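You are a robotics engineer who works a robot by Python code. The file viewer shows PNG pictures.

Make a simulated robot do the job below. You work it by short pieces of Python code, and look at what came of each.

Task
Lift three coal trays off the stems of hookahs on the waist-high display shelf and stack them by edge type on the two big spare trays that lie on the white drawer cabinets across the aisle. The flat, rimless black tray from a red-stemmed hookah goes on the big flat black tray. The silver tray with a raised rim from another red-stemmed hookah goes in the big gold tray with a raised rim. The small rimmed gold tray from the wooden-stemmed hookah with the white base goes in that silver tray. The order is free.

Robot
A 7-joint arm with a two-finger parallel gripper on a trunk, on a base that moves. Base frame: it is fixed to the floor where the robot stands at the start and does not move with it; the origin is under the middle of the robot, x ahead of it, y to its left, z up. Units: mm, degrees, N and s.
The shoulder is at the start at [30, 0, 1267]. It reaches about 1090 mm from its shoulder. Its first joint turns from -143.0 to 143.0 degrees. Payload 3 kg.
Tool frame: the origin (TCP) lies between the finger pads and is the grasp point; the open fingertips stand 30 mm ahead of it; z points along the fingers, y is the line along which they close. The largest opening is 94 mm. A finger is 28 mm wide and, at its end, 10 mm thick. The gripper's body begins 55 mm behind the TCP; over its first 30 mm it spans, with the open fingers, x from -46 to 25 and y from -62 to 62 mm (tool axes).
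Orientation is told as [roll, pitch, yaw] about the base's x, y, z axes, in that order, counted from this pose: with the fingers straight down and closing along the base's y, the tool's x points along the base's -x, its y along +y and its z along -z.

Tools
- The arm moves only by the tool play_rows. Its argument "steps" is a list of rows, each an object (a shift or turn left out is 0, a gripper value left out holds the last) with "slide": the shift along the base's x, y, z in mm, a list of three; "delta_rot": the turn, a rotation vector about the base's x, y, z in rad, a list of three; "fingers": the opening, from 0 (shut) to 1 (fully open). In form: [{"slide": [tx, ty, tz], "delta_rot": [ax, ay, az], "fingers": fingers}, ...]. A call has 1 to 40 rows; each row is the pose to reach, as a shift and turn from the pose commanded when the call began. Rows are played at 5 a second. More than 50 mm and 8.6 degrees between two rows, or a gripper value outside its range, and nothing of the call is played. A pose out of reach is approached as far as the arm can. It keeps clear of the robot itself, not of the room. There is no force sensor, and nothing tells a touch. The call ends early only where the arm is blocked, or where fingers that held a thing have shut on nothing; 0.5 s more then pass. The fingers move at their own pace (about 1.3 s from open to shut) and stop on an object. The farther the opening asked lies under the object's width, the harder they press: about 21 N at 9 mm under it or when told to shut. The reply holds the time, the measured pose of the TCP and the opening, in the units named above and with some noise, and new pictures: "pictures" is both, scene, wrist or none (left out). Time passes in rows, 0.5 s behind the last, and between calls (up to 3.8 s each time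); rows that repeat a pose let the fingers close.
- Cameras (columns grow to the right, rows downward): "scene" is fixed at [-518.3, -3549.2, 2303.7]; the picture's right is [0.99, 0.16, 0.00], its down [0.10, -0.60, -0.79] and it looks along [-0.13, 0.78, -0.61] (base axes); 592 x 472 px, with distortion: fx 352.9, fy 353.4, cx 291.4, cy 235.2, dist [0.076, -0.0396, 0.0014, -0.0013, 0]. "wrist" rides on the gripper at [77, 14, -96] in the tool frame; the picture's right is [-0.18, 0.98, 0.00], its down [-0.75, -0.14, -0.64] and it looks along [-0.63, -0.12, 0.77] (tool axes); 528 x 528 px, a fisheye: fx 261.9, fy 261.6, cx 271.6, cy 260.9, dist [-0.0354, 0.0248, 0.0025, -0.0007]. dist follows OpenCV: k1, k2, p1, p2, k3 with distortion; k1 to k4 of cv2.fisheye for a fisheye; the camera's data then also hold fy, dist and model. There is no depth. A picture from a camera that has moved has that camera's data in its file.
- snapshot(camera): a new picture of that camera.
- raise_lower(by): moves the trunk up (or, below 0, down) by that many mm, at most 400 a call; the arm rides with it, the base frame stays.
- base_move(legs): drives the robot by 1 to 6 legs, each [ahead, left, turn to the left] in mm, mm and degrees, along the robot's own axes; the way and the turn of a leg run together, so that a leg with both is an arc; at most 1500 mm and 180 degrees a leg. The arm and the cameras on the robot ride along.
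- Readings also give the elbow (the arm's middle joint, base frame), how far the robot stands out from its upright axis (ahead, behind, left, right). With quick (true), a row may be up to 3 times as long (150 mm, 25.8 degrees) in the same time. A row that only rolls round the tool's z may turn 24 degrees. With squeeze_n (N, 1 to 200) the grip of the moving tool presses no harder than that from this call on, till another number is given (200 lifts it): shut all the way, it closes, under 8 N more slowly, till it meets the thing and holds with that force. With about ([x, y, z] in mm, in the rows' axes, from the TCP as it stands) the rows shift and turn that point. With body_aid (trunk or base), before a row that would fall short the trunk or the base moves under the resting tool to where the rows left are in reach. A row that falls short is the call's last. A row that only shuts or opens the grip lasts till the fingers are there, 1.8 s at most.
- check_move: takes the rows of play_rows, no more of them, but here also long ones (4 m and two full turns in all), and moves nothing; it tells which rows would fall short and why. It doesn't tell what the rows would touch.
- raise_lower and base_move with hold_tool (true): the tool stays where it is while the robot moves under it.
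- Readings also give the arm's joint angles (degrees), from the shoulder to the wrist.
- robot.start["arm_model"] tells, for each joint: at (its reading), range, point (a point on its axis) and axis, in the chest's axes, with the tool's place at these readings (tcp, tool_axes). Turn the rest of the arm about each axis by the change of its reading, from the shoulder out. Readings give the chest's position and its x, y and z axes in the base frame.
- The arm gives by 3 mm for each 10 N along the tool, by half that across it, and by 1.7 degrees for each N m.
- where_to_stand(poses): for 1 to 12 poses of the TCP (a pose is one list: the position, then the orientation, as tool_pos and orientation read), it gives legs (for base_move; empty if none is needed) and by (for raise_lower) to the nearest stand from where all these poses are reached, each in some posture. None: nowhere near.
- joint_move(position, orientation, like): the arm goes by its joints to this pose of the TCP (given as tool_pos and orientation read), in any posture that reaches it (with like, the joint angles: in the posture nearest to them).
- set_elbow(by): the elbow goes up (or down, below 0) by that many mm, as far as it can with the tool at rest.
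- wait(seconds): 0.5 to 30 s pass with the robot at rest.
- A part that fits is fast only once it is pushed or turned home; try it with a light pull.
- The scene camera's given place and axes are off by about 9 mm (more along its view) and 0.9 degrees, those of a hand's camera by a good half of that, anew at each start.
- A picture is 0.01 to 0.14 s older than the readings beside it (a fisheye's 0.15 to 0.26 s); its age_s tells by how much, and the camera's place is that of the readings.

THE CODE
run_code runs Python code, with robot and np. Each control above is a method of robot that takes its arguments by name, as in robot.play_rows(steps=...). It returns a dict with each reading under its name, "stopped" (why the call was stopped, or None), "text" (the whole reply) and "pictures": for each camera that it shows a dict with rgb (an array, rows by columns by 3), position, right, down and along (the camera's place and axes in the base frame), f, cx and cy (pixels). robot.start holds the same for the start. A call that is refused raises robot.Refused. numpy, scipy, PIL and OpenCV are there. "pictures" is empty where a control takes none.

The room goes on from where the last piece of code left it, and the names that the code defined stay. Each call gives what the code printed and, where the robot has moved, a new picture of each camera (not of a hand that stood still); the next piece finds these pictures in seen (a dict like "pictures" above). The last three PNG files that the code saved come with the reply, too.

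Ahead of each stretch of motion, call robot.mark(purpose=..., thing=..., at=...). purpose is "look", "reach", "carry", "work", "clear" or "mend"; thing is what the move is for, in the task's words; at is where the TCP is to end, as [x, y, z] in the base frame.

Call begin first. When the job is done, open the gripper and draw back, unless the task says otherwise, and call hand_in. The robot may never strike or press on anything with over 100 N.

Request:
begin()

```text
The code runs in /workdir/runs/start0.
time_s: 0.0
tool_pos: [348.6, -169.6, 1627.9]
orientation: [0.0, 0.2, 0.0]
width: 94.1
joint angles: [36.3, 0.9, -4.0, 16.7, 8.5, 36.8, -33.0]
elbow: [158.5, -45.0, 1852.8]
trunk travel left (down, up): [-359.0, 31.0]
robot x, y, heading: [2.8, -0.6, -0.2]
stands out: [418.0, 294.0, 271.0, 265.0]
chest position: [1.7, -0.0, 1352.2]
chest axes: [[1.0, 0.0, -0.0012], [0.0, 1.0, 0.0001], [0.0012, -0.0001, 1.0]]
at 0 s; pictures: scene, wrist
```

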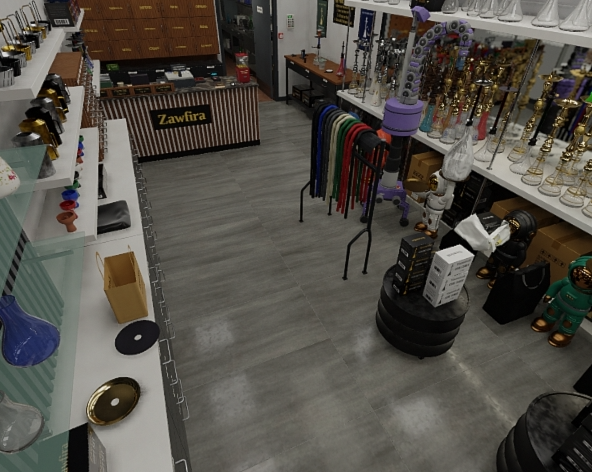

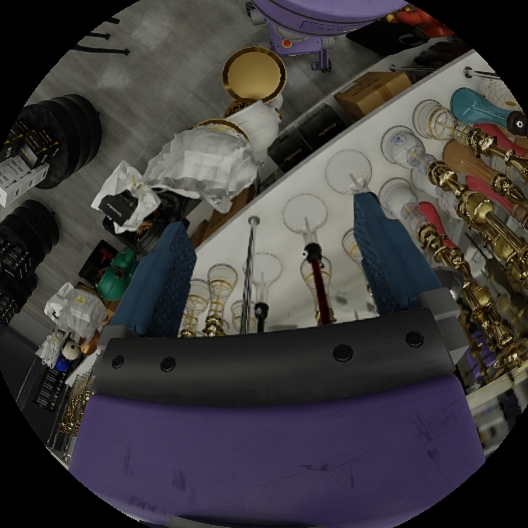

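```python
import json
from PIL import Image
s=robot.start
for k,v in s.items():
    if k!='pictures': print(k,':',v)
for c,p in s['pictures'].items():
    print(c,{k:v for k,v in p.items() if k!='rgb'})
im=Image.fromarray(s['pictures']['scene']['rgb'])
im.resize((592*3,472*3),Image.LANCZOS).save('scene0.png')
im.crop((300,0,592,260)).resize((292*5,260*5),Image.LANCZOS).save('scene0c.png')
Image.fromarray(s['pictures']['wrist']['rgb']).resize((528*3,528*3),Image.LANCZOS).save('wrist0.png')
print([m for m in dir(robot) if not m.startswith('_')])
```

```text
stopped : None
text : time_s: 0.0
tool_pos: [348.6, -169.6, 1627.9]
orientation: [0.0, 0.2, 0.0]
width: 94.1
joint angles: [36.3, 0.9, -4.0, 16.7, 8.5, 36.8, -33.0]
elbow: [158.5, -45.0, 1852.8]
trunk travel left (down, up): [-359.0, 31.0]
robot x, y, heading: [2.8, -0.6, -0.2]
stands out: [418.0, 294.0, 271.0, 265.0]
chest position: [1.7, -0.0, 1352.2]
chest axes: [[1.0, 0.0, -0.0012], [0.0, 1.0, 0.0001], [0.0012, -0.0001, 1.0]]
time_s : 0.0
tool_pos : [348.6, -169.6, 1627.9]
orientation : [0.0, 0.2, 0.0]
width : 94.1
joint angles : [36.3, 0.9, -4.0, 16.7, 8.5, 36.8, -33.0]
elbow : [158.5, -45.0, 1852.8]
trunk travel left (down, up) : [-359.0, 31.0]
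robot x, y, heading : [2.8, -0.6, -0.2]
stands out : [418.0, 294.0, 271.0, 265.0]
chest position : [1.7, -0.0, 1352.2]
chest axes : [[1.0, 0.0, -0.0012], [0.0, 1.0, 0.0001], [0.0012, -0.0001, 1.0]]
arm_model : {'at': [36.32, 0.87, -4.0, 16.69, 8.53, 36.79, -32.96], 'range': [[-141.0, 141.0], [-24.0, 37.0], [-36.0, 36.0], [-17.0, 37.0], [-164.0, 164.0], [-39.0, 39.0], [-172.0, 172.0]], 'point': [[28.5, 0.1, -84.1], [30.7, -1.7, 137.2], [38.3, -1.5, 273.3], [153.9, -46.2, 500.1], [207.5, -81.0, 523.9], [344.6, -169.9, 471.5], [344.7, -169.9, 411.5]], 'axis': [[0.0012, -0.0001, -1.0], [1.7771, 2.417, 0.0019], [1.6098, -1.1835, -0.0888], [2.3267, 3.2063, -0.5535], [0.786, -0.51, 0.3494], [1.6325, 2.5169, 0.0019], [0.0014, -0.0002, -1.0]], 'slides': [False, False, False, False, False, False, False], 'tcp': [344.9, -169.9, 276.5], 'tool_axes': [[-1.0, 0.0001, -0.0014], [0.0001, 1.0, -0.0002], [0.0014, -0.0002, -1.0]]}
scene {'position': array([ -518.3, -3549.2,  2303.7]), 'right': array([0.9868, 0.1617, 0.    ]), 'down': array([ 0.0981, -0.5988, -0.7949]), 'along': array([-0.1285,  0.7844, -0.6068]), 'f': 352.9, 'cx': 291.4, 'cy': 235.2, 'fy': 353.4, 'dist': array([ 0.076 , -0.0396,  0.0014, -0.0013,  0.    ]), 'model': 'radial', 'age_s': 0.028}
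wrist {'position': array([ 272.1, -157.4, 1722. ]), 'right': array([ 0.1842,  0.9829, -0.0014]), 'down': array([ 0.7543, -0.1405,  0.6412]), 'along': array([ 0.6302, -0.1191, -0.7673]), 'f': 261.9, 'cx': 271.6, 'cy': 260.9, 'fy': 261.6, 'dist': array([-0.0354,  0.0248,  0.0025, -0.0007]), 'model': 'fisheye', 'age_s': 0.172}
['Refused', 'start']
at 0 s; pictures: scene0.png, scene0c.png, wrist0.png
```

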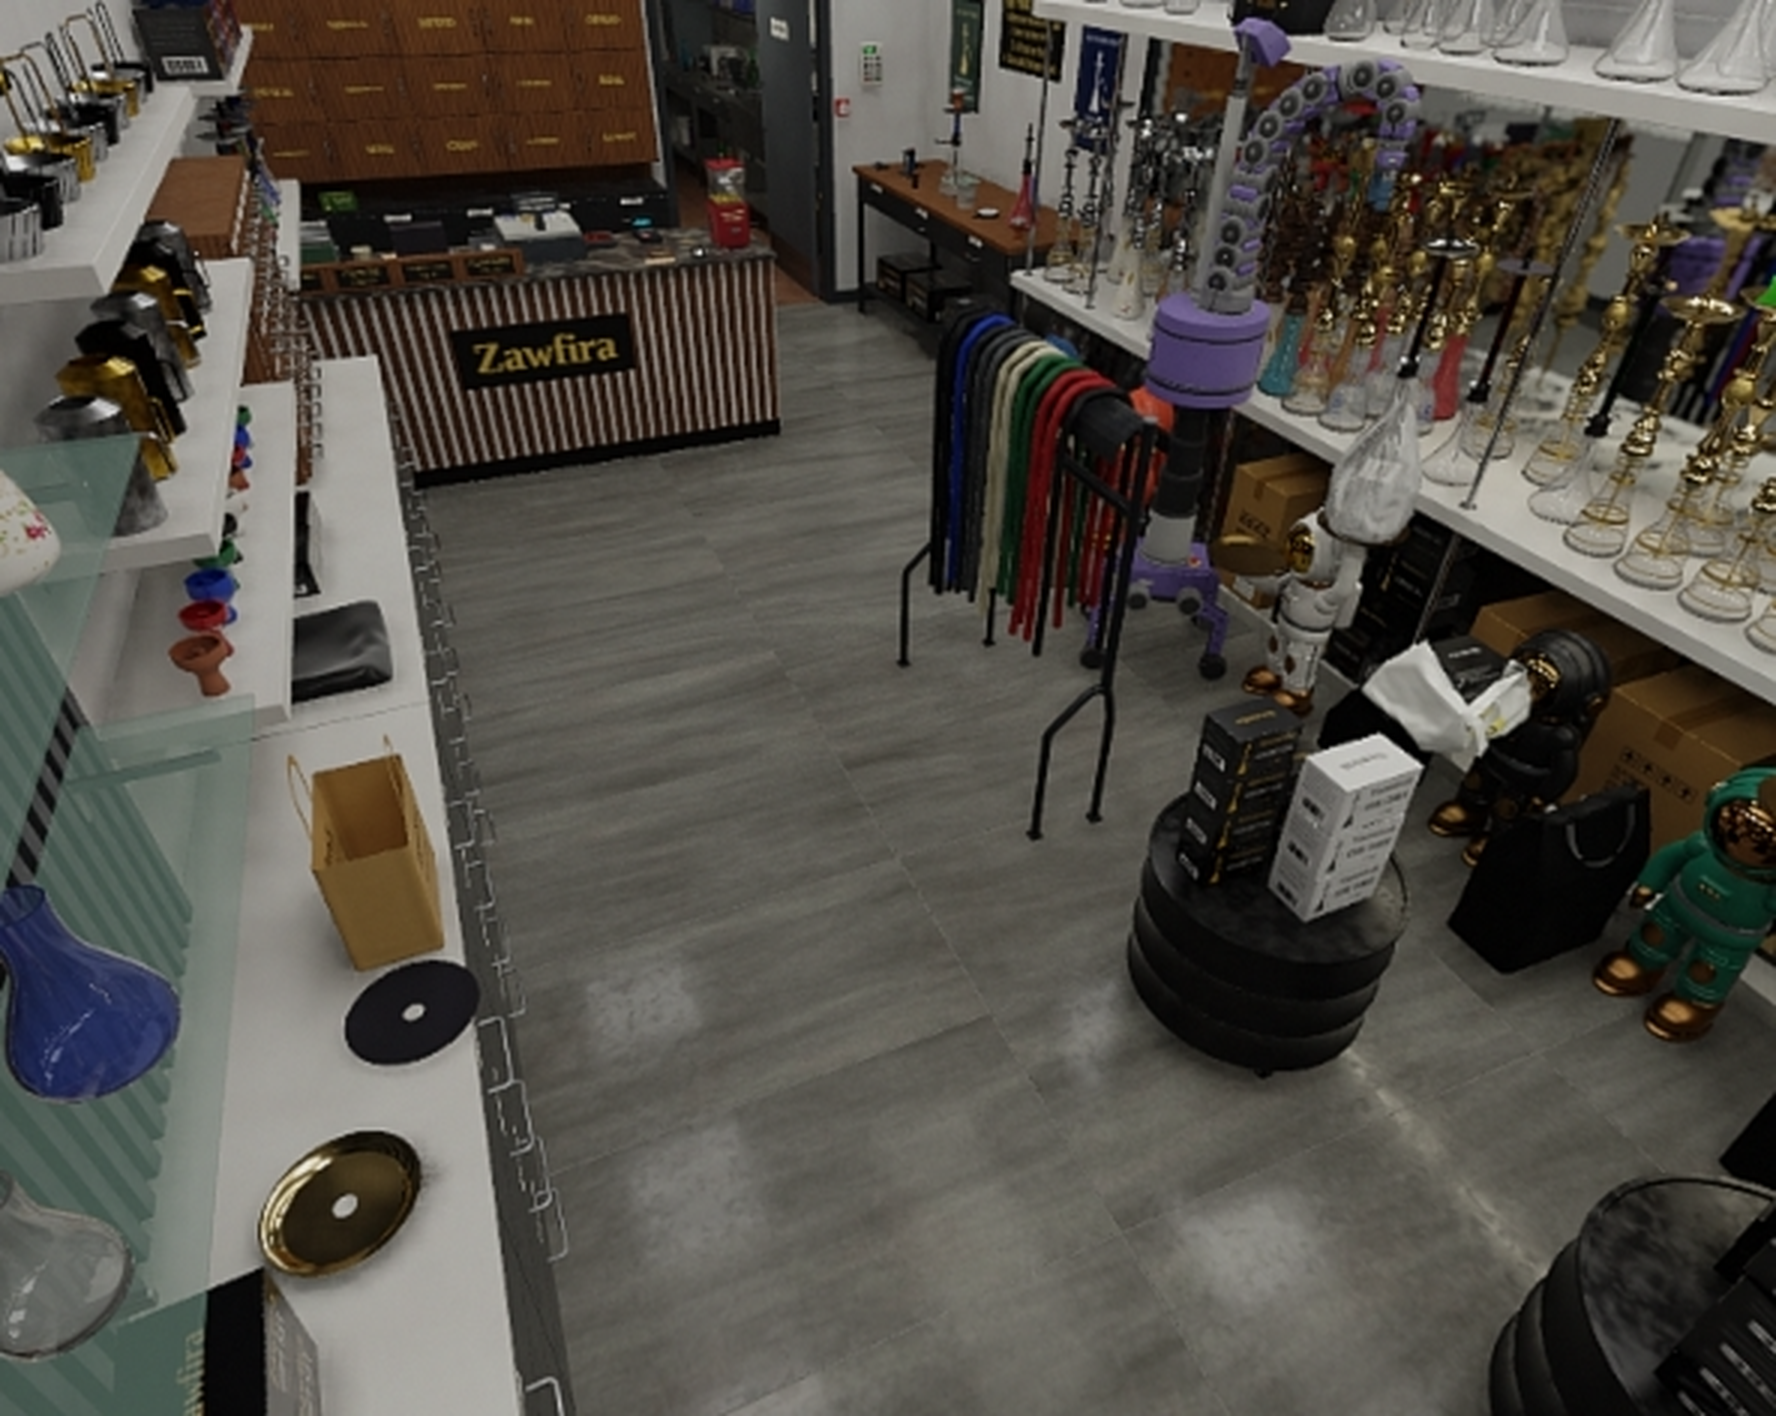

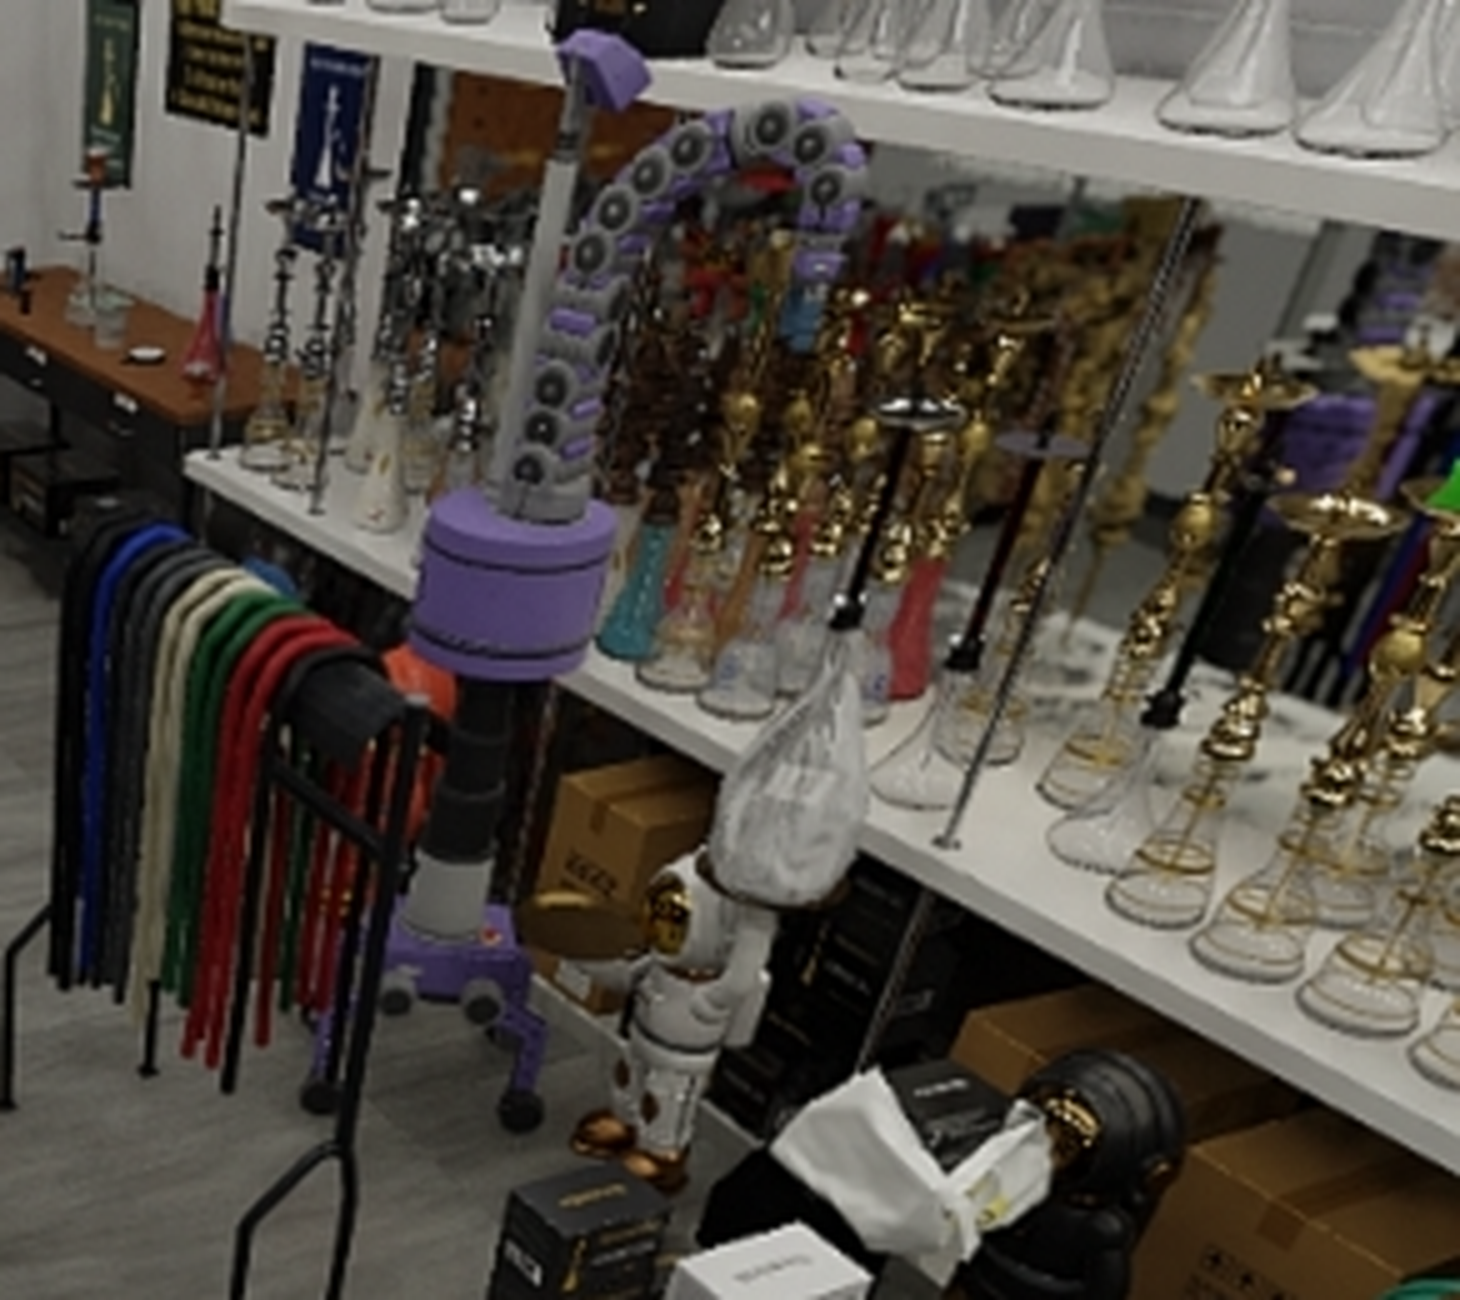

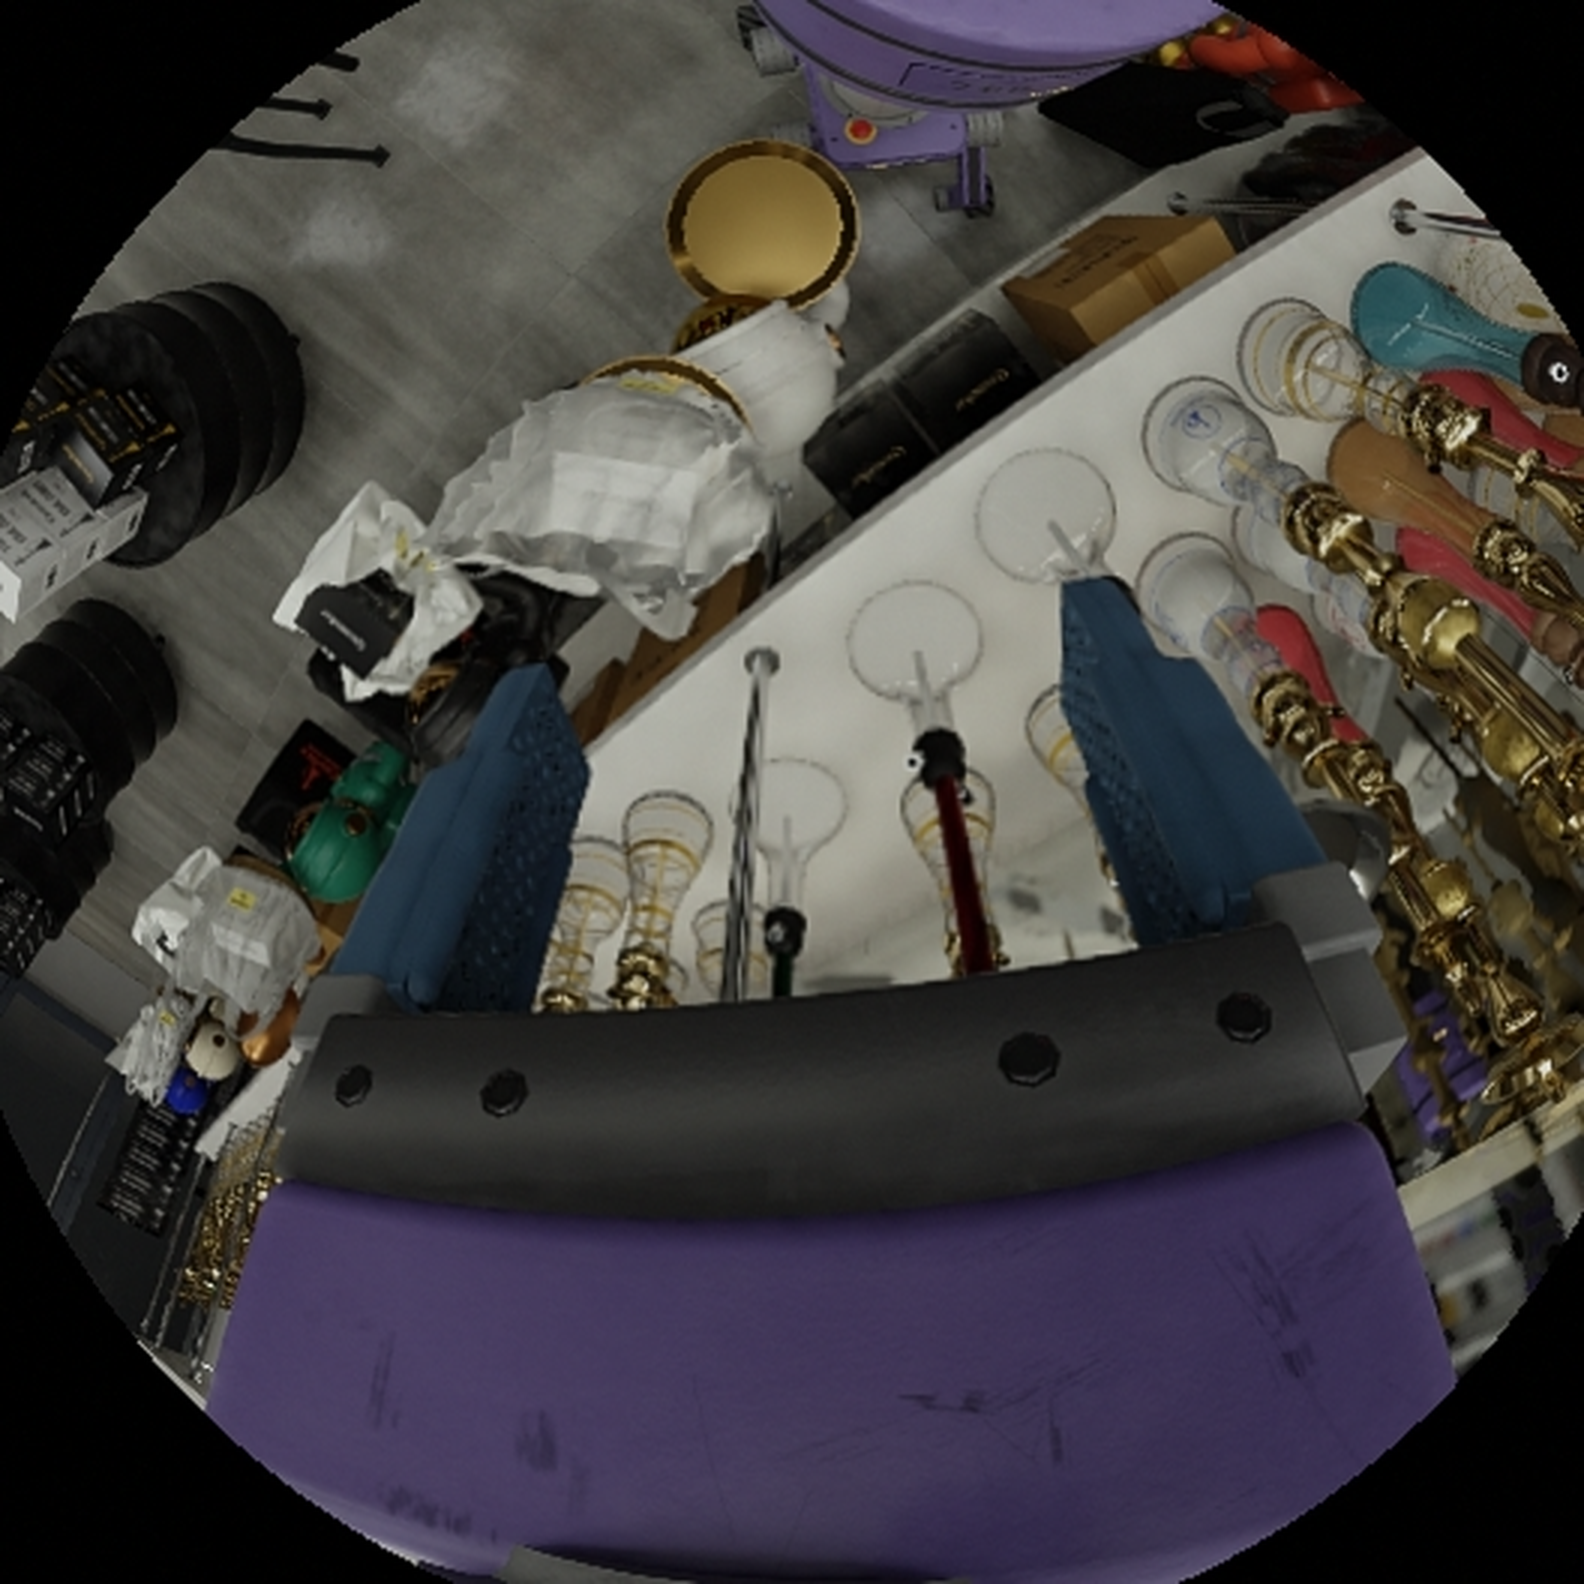

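```python
import cv2
from scipy.spatial.transform import Rotation as Rot
from PIL import ImageDraw
np.set_printoptions(precision=1,suppress=True,linewidth=150)
def Kof(c): return np.array([[c['f'],0,c['cx']],[0,c.get('fy',c['f']),c['cy']],[0,0,1.]])
def Rof(c):
    R=np.array([c['right'],c['down'],c['along']],float).T
    u,_,vt=np.linalg.svd(R); return u@vt
def proj(c,P):
    P=np.atleast_2d(np.array(P,float)); X=(P-c['position'])@Rof(c)
    d=np.array(c['dist'],float)
    if c['model']=='fisheye':
        r=np.hypot(X[:,0],X[:,1]); th=np.arctan2(r,X[:,2])
        td=th*(1+d[0]*th**2+d[1]*th**4+d[2]*th**6+d[3]*th**8)
        s=td/np.maximum(r,1e-9)
        x=X[:,0]*s; y=X[:,1]*s
        bad=th>1.6
    else:
        x0=X[:,0]/X[:,2]; y0=X[:,1]/X[:,2]; r2=x0*x0+y0*y0
        k=1+d[0]*r2+d[1]*r2**2+d[4]*r2**3
        x=x0*k+2*d[2]*x0*y0+d[3]*(r2+2*x0*x0); y=y0*k+d[2]*(r2+2*y0*y0)+2*d[3]*x0*y0
        bad=(X[:,2]<=0)|(r2>1.6)
    uv=np.stack([x*c['f']+c['cx'],y*c['fy']+c['cy']],1); uv[bad]=-1e4
    return uv
def ray(c,uv):
    uv=np.atleast_2d(np.array(uv,float)); d=np.array(c['dist'],float)
    if c['model']=='fisheye':
        x=(uv[:,0]-c['cx'])/c['f']; y=(uv[:,1]-c['cy'])/c['fy']; td=np.hypot(x,y); th=td.copy()
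        for _ in range(20):
            f=th*(1+d[0]*th**2+d[1]*th**4+d[2]*th**6+d[3]*th**8)-td
            g=1+3*d[0]*th**2+5*d[1]*th**4+7*d[2]*th**6+9*d[3]*th**8
            th-=f/g
        s=np.sin(th)/np.maximum(td,1e-9); X=np.stack([x*s,y*s,np.cos(th)],1)
    else:
        n=cv2.undistortPoints(uv.reshape(-1,1,2),Kof(c),d).reshape(-1,2)
        X=np.c_[n,np.ones(len(n))]; X/=np.linalg.norm(X,axis=1)[:,None]
    return X@Rof(c).T
def onz(c,uv,z):
    r=ray(c,uv); t=(z-c['position'][2])/r[:,2]; return c['position']+r*t[:,None]
def tri(obs):
    A=np.zeros((3,3));b=np.zeros(3)
    for c,uv in obs:
        r=ray(c,uv)[0]; M=np.eye(3)-np.outer(r,r); A+=M; b+=M@c['position']
    p=np.linalg.solve(A,b)
    res=[np.linalg.norm(np.cross(p-c['position'],ray(c,uv)[0])) for c,uv in obs]
    return p,np.array(res)
def avg(cam,n=6):
    ps=[robot.snapshot(camera=cam)['pictures'][cam] for _ in range(n)]
    c=dict(ps[-1]); c['rgb']=np.mean([p['rgb'].astype(float) for p in ps],0).round().astype(np.uint8)
    for k in('position','right','down','along'): c[k]=np.mean([p[k] for p in ps],0)
    return c
def crop(c,box,k,name,gamma=1.0,grid=0,pts=None):
    a=c['rgb'] if isinstance(c,dict) else c
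    a=(255*(a/255.)**gamma).astype(np.uint8)
    x0,y0,x1,y1=box
    im=Image.fromarray(a).crop(box).resize(((x1-x0)*k,(y1-y0)*k),Image.BICUBIC)
    d=ImageDraw.Draw(im)
    if grid:
        for x in range((x0//grid+1)*grid,x1,grid):
            X=(x-x0+.5)*k; d.line([(X,0),(X,10)],fill='yellow'); d.text((X+2,10),str(x),fill='yellow')
            for y in range((y0//grid+1)*grid,y1,grid):
                Y=(y-y0+.5)*k; d.ellipse([X-1,Y-1,X+1,Y+1],fill='cyan')
        for y in range((y0//grid+1)*grid,y1,grid):
            Y=(y-y0+.5)*k; d.line([(0,Y),(10,Y)],fill='yellow'); d.text((12,Y-5),str(y),fill='yellow')
    if pts is not None:
        for u,v in pts:
            X=(u-x0+.5)*k;Y=(v-y0+.5)*k; d.ellipse([X-1.5,Y-1.5,X+1.5,Y+1.5],fill='lime')
    im.save(name)
S0=avg('scene',6); W0=avg('wrist',3)
crop(S0,(335,20,455,130),12,'a.png',0.7,10)
crop(S0,(420,30,550,180),10,'b.png',0.7,10)
# pole foot
print(tri([(S0,(300+946/5-.5,843/5-.5)),(W0,(762/3-.5,661/3-.5))]))
print(tri([(S0,(300+963/5-.5,655/5-.5)),(W0,(938/3-.5,755/3-.5))]))
print(robot.snapshot(camera='scene')['text'])
```

```text
(array([ 782.2, -329. ,  810.1]), array([10.4, 10.4]))
(array([ 771.7, -124.8, 1081.3]), array([8.5, 8.5]))
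taken
at 0 s; pictures: a.png, b.png
```

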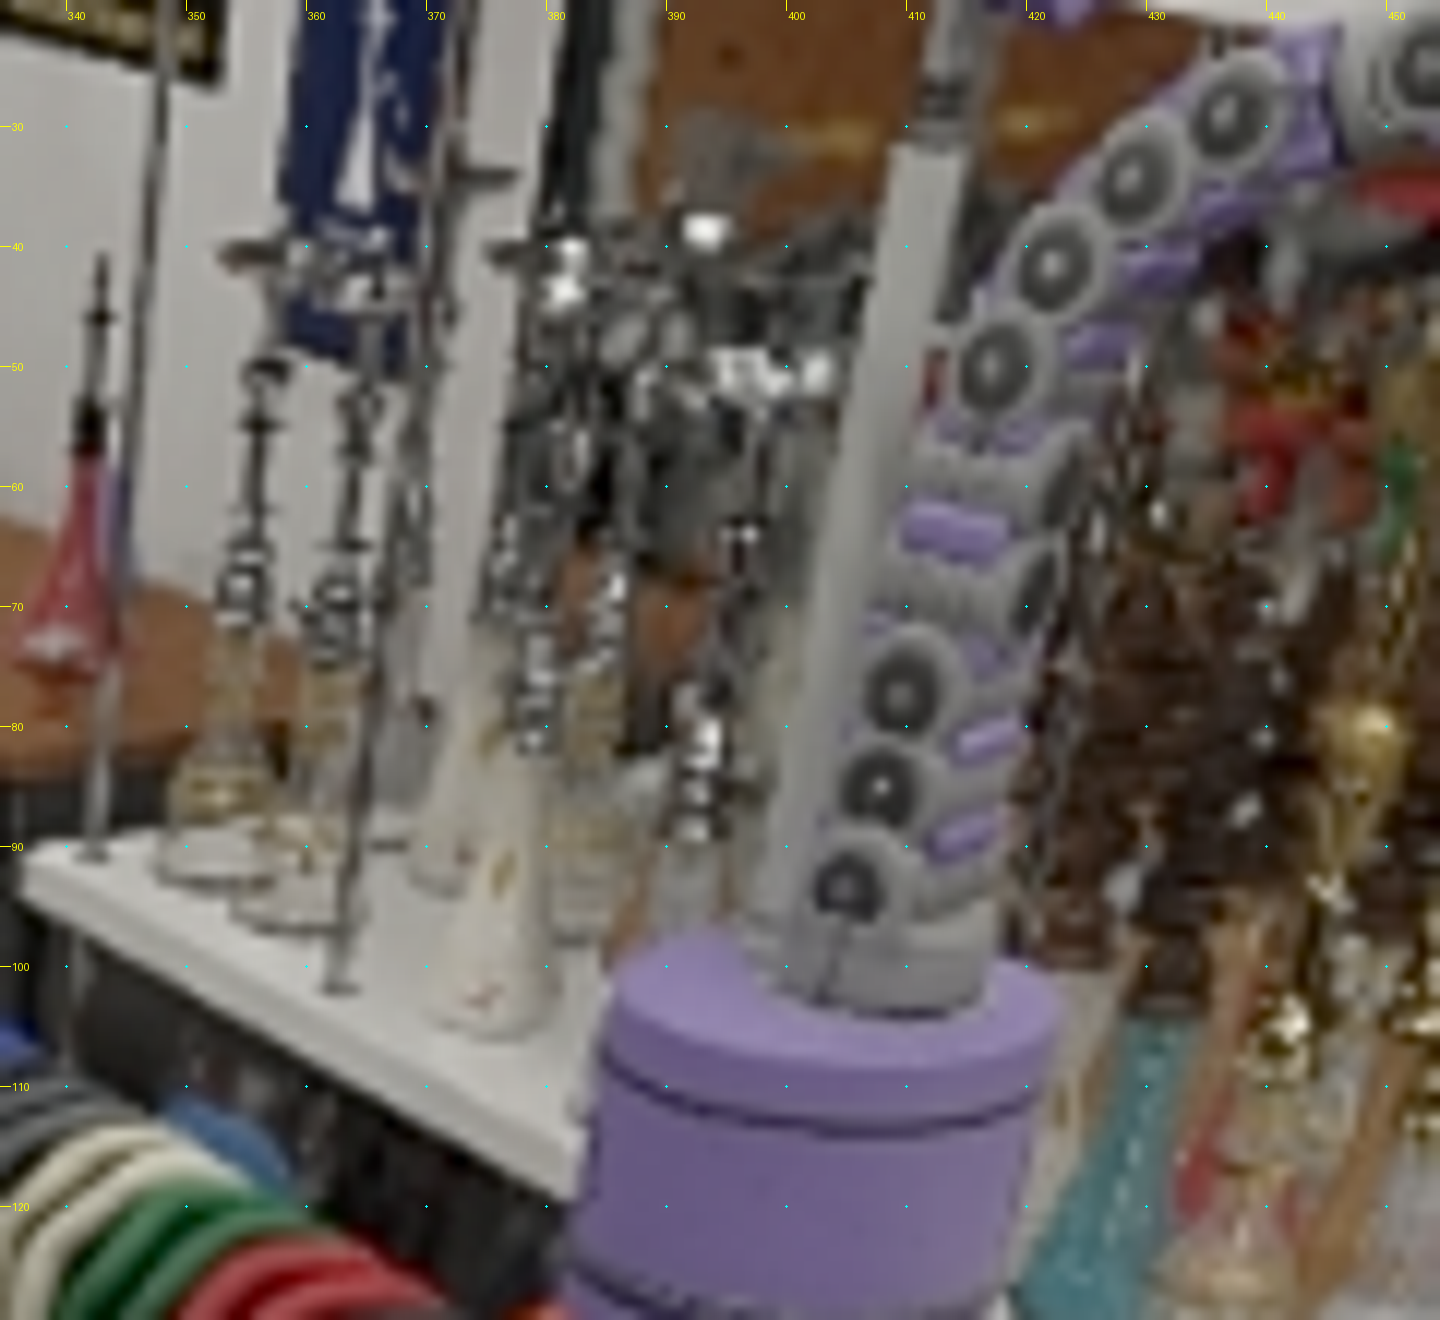

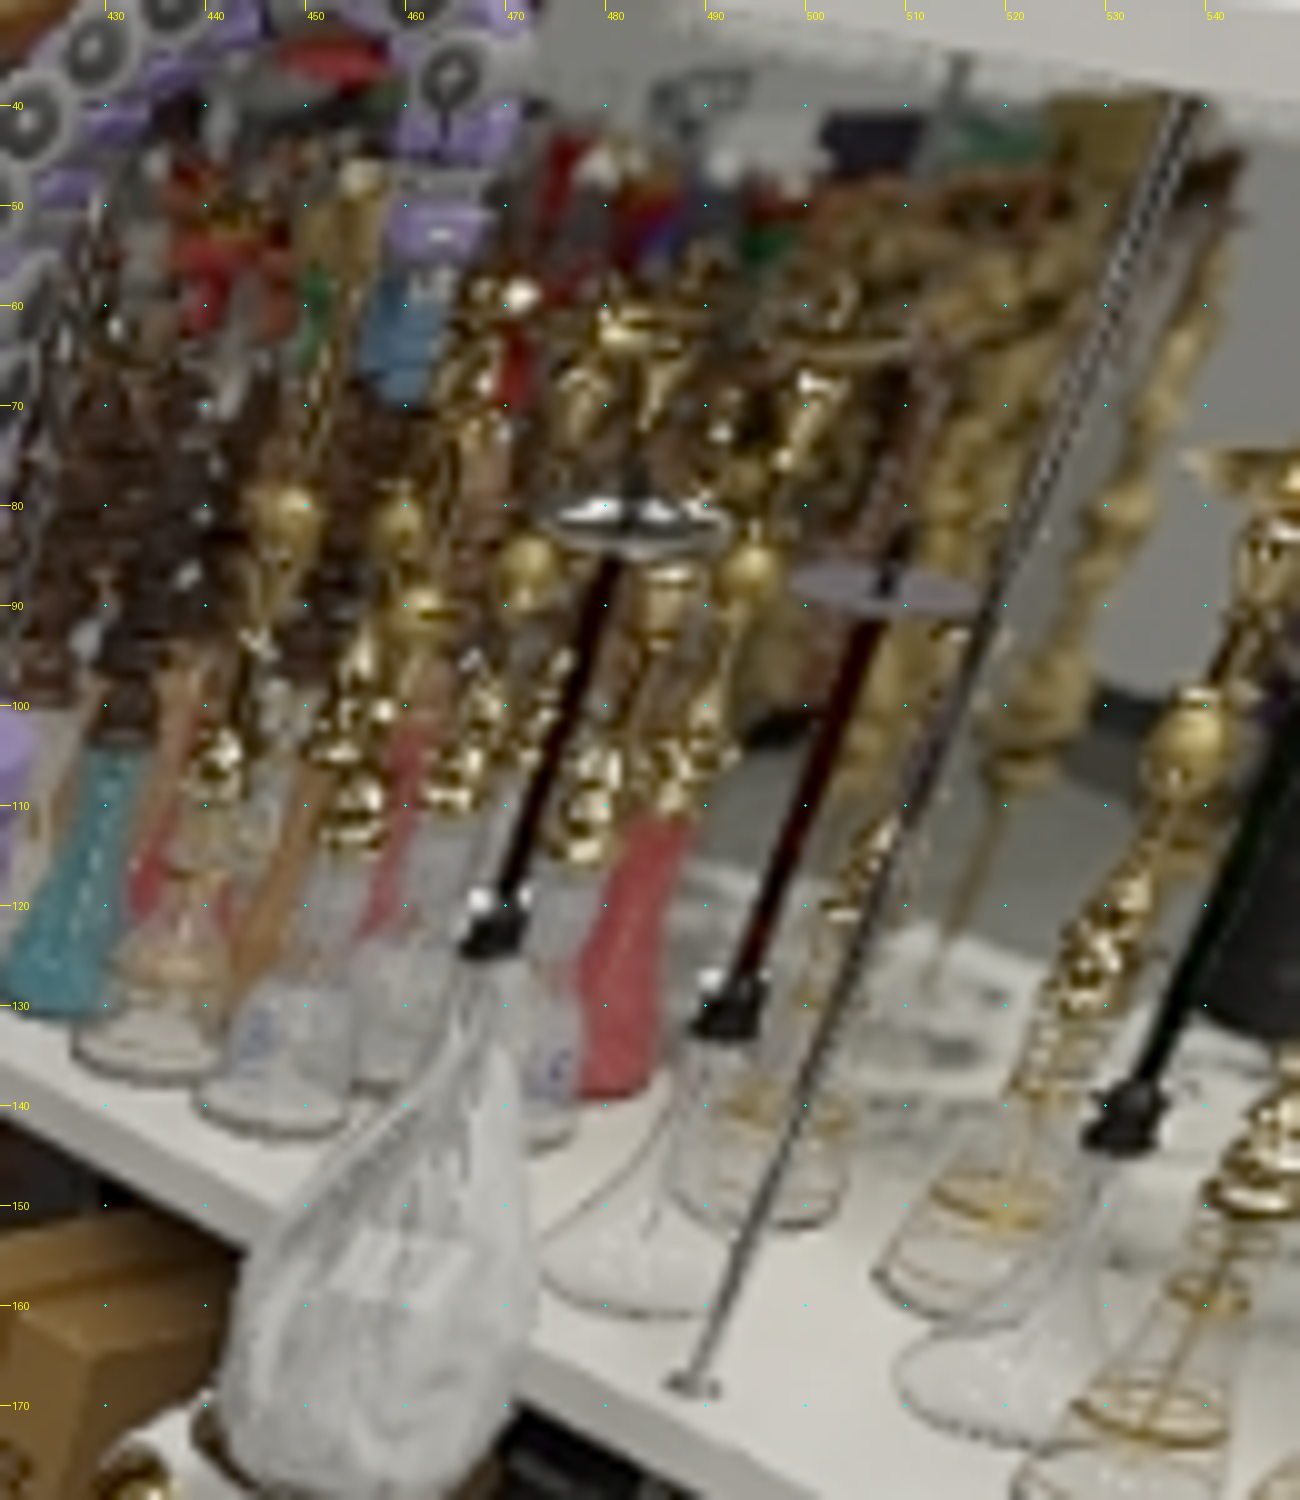

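```python
def ortho(c,z,xr,yr,mm,name=None,gamma=0.8,grid=500,draw=None):
    xs=np.arange(xr[0],xr[1],mm); ys=np.arange(yr[1],yr[0],-mm)
    X,Y=np.meshgrid(xs,ys); P=np.stack([X.ravel(),Y.ravel(),np.full(X.size,z)],1)
    uv=proj(c,P).astype(np.float32)
    a=cv2.remap(c['rgb'],uv[:,0].reshape(X.shape),uv[:,1].reshape(X.shape),cv2.INTER_CUBIC)
    a=(255*(a/255.)**gamma).astype(np.uint8)
    im=Image.fromarray(a); d=ImageDraw.Draw(im,'RGBA')
    f=lambda x,y:((x-xr[0])/mm,(yr[1]-y)/mm)
    for x in np.arange(np.ceil(xr[0]/grid)*grid,xr[1],grid):
        d.line([f(x,yr[0]),f(x,yr[1])],fill=(0,255,255,70)); d.text((f(x,0)[0]+2,2),str(int(x)),fill='yellow')
    for y in np.arange(np.ceil(yr[0]/grid)*grid,yr[1],grid):
        d.line([f(xr[0],y),f(xr[1],y)],fill=(0,255,255,70)); d.text((2,f(0,y)[1]+2),str(int(y)),fill='yellow')
    if draw: draw(d,f)
    if name: im.save(name)
    return im
ortho(S0,0,(-2500,2000),(-3200,2000),4,'a.png')
ortho(S0,810,(-2500,2000),(-3200,2000),4,'b.png')
ortho(W0,0,(-1200,1200),(-1500,1200),2,'c.png',grid=200)
```

```text
at 0 s; pictures: a.png, b.png, c.png
```

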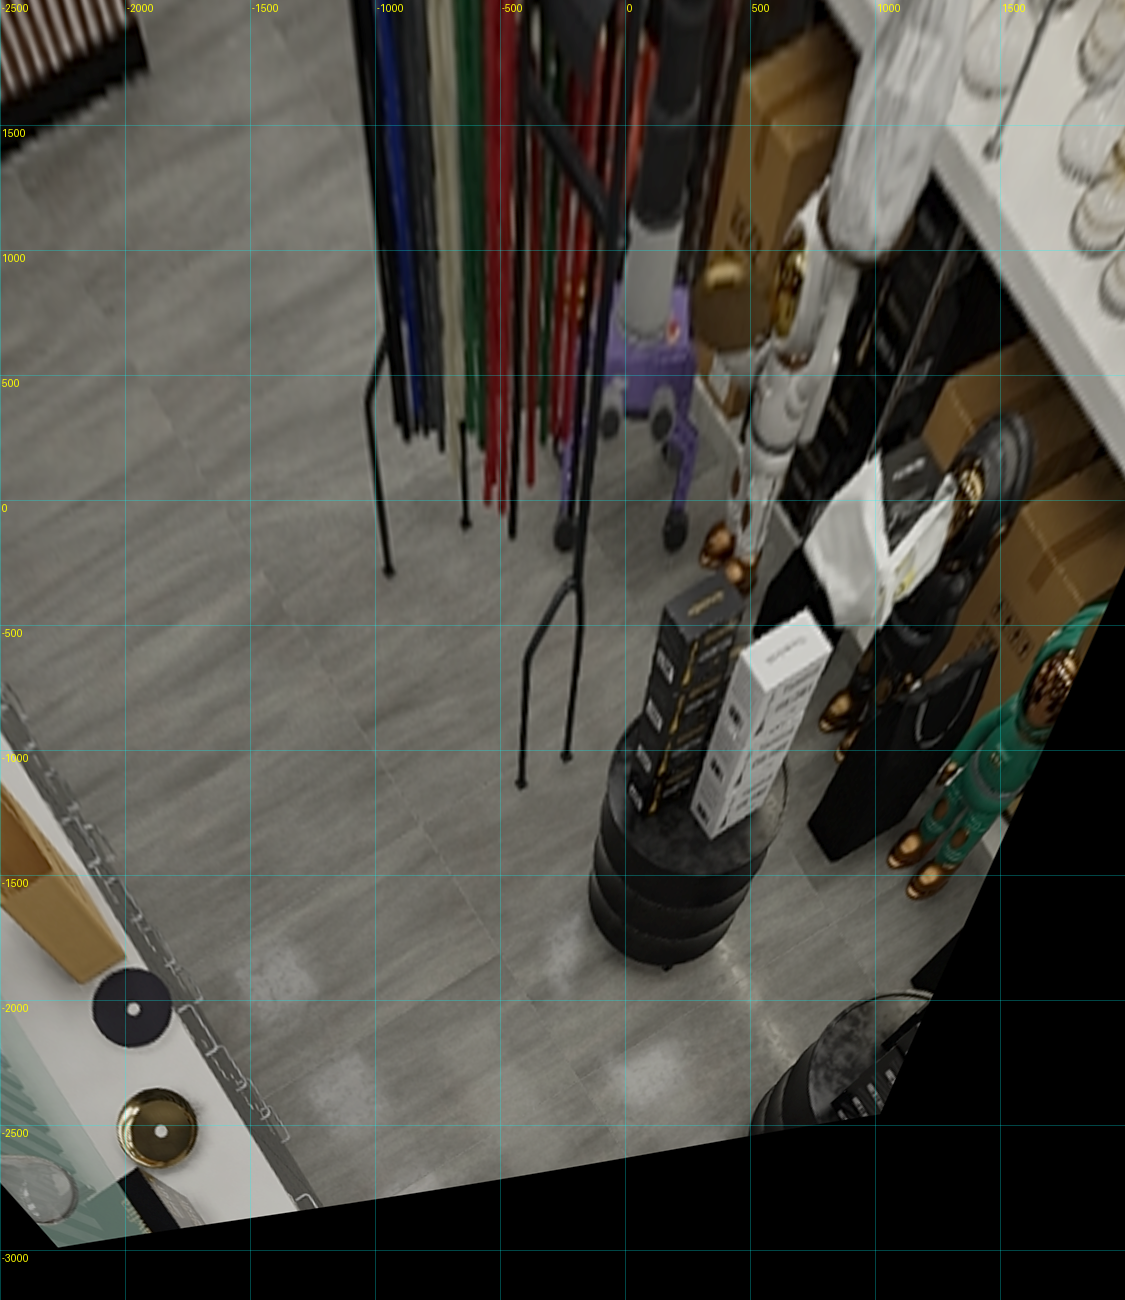

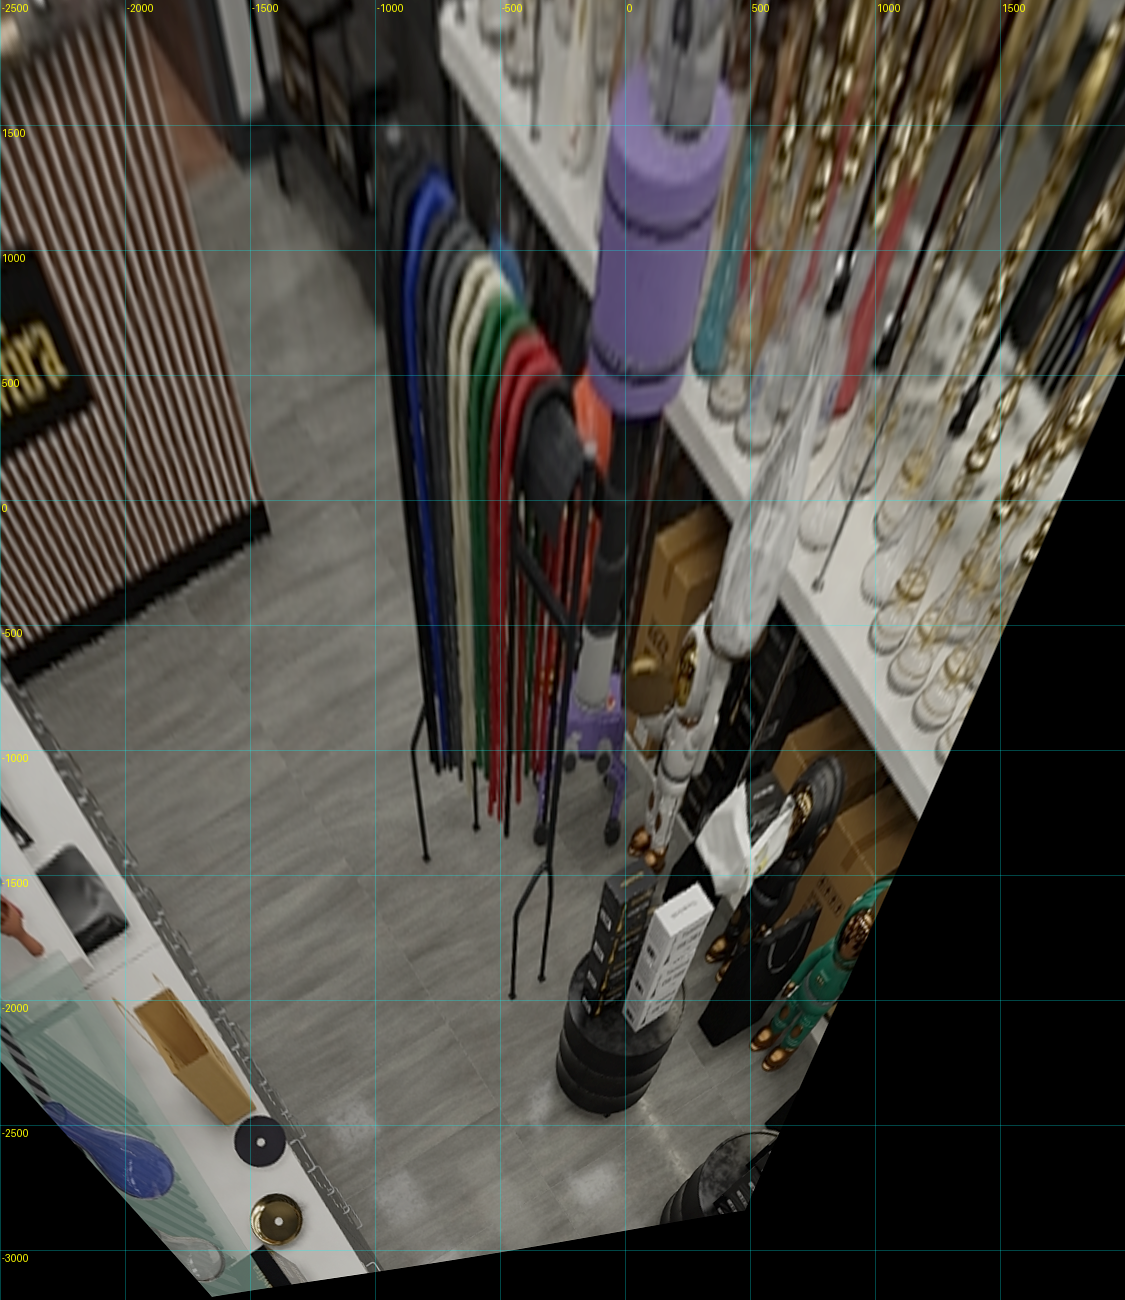

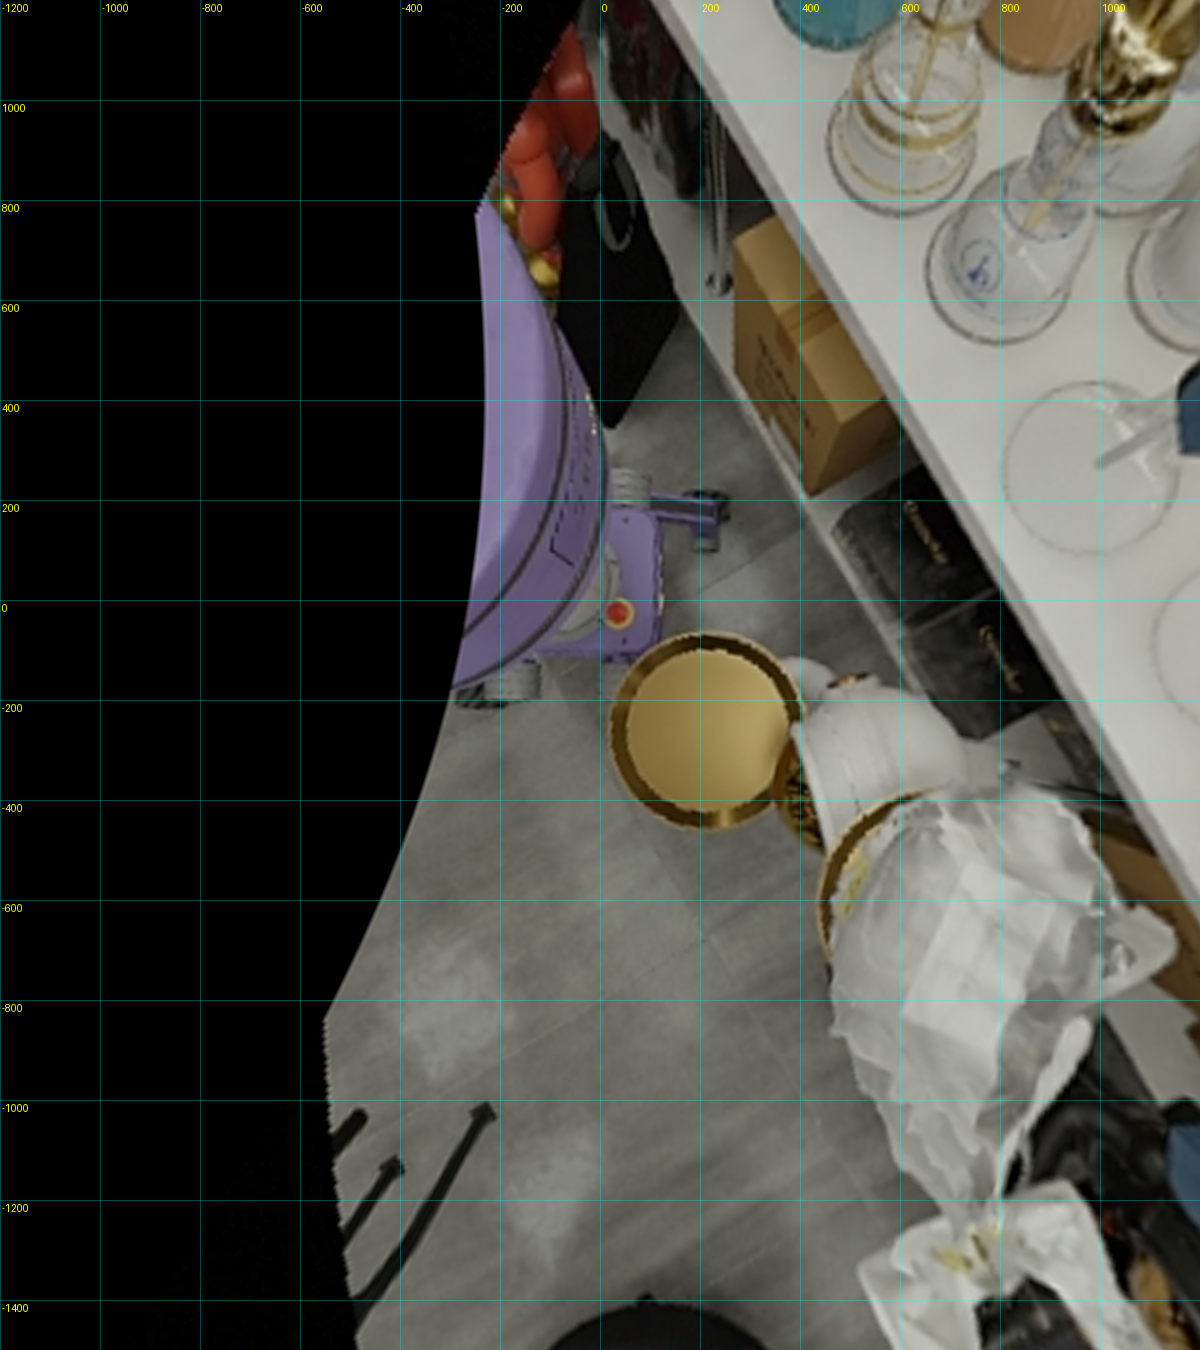

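```python
am=robot.start['arm_model']
def Rz(a): return Rot.from_euler('z',a,degrees=True).as_matrix()
def Ry(a): return Rot.from_euler('y',a,degrees=True).as_matrix()
def Rx(a): return Rot.from_euler('x',a,degrees=True).as_matrix()
def fk(q,sg=(1,1,1),last=np.eye(3)):
    p=np.array([28.5,0,-84.1]); R=Rz(-q[0]); pts=[p.copy()]
    def adv(d):
        nonlocal p; p=p+R[:,2]*d; pts.append(p.copy())
    adv(85)
    for i in range(3): R=R@Ry(q[1]); adv(68)
    for i in range(2): R=R@Rx(sg[0]*q[2]); adv(68)
    for i in range(4): R=R@Ry(q[3]); adv(68)
    R=R@Rz(sg[1]*q[4]); adv(61)
    for i in range(3): R=R@Ry(q[5]); adv(68 if i<2 else 60)
    R=R@Rz(sg[2]*q[6]); adv(135)
    return np.array(pts),R@last
pts,R=fk(am['at']); print(pts); 
with np.printoptions(precision=3): print(R.T)
print(np.array(am['point']))
# shelf edge
e=onz(S0,[(337,91.5),(420,135.5),(472,165),(591,224)],810); print(e)
e2=onz(W0,[(1420/3,157/3),(1100/3,365/3),(800/3,585/3),(590/3,750/3)],810); print(e2)
for E in (e,e2):
    d=E[0]-E[-1]; print(np.degrees(np.arctan2(d[1],d[0])))
print(onz(S0,[(903/3-.5,662/3-.5),(988/3-.5,642/3-.5),(1034/3-.5,835/3-.5),(1094/3-.5,817/3-.5)],0))
crop(W0,(380,0,528,200),8,'a.png',0.7,20)
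crop(S0,(285,90,465,290),7,'b.png',0.6,20)
crop(S0,(50,230,210,472),6,'c.png',0.7,20)
```

```text
[[  28.5    0.   -84.1]
 [  28.5    0.     0.9]
 [  29.3   -0.6   68.9]
 [  31.    -1.8  136.9]
 [  33.5   -3.7  204.8]
 [  38.8   -1.7  272.6]
 [  46.9    4.1  339.8]
 [  70.3   -1.9  403.4]
 [ 107.2  -19.1  457.8]
 [ 154.3  -46.3  498.6]
 [ 207.8  -80.9  522.3]
 [ 255.8 -112.1  543.6]
 [ 310.5 -147.5  524.4]
 [ 344.7 -169.7  470. ]
 [ 344.7 -169.7  410. ]
 [ 344.8 -169.8  275. ]]
[[-1.  0. -0.]
 [ 0.  1. -0.]
 [ 0. -0. -1.]]
[[  28.5    0.1  -84.1]
 [  30.7   -1.7  137.2]
 [  38.3   -1.5  273.3]
 [ 153.9  -46.2  500.1]
 [ 207.5  -81.   523.9]
 [ 344.6 -169.9  471.5]
 [ 344.7 -169.9  411.5]]
[[ -735.1  1898.4   810. ]
 [  256.    367.7   810. ]
 [  637.9  -294.9   810. ]
 [ 1232.5 -1143.8   810. ]]
[[ 160.4  628.5  810. ]
 [ 454.6  147.1  810. ]
 [ 694.5 -257.   810. ]
 [ 895.8 -620.3  810. ]]
122.89303738647206
120.4913963125024
[[ -949.5  -276.2     0. ]
 [ -641.8   -88.2     0. ]
 [ -418.3 -1133.5     0. ]
 [ -236.  -1021.4     0. ]]
at 0 s; pictures: a.png, b.png, c.png
```

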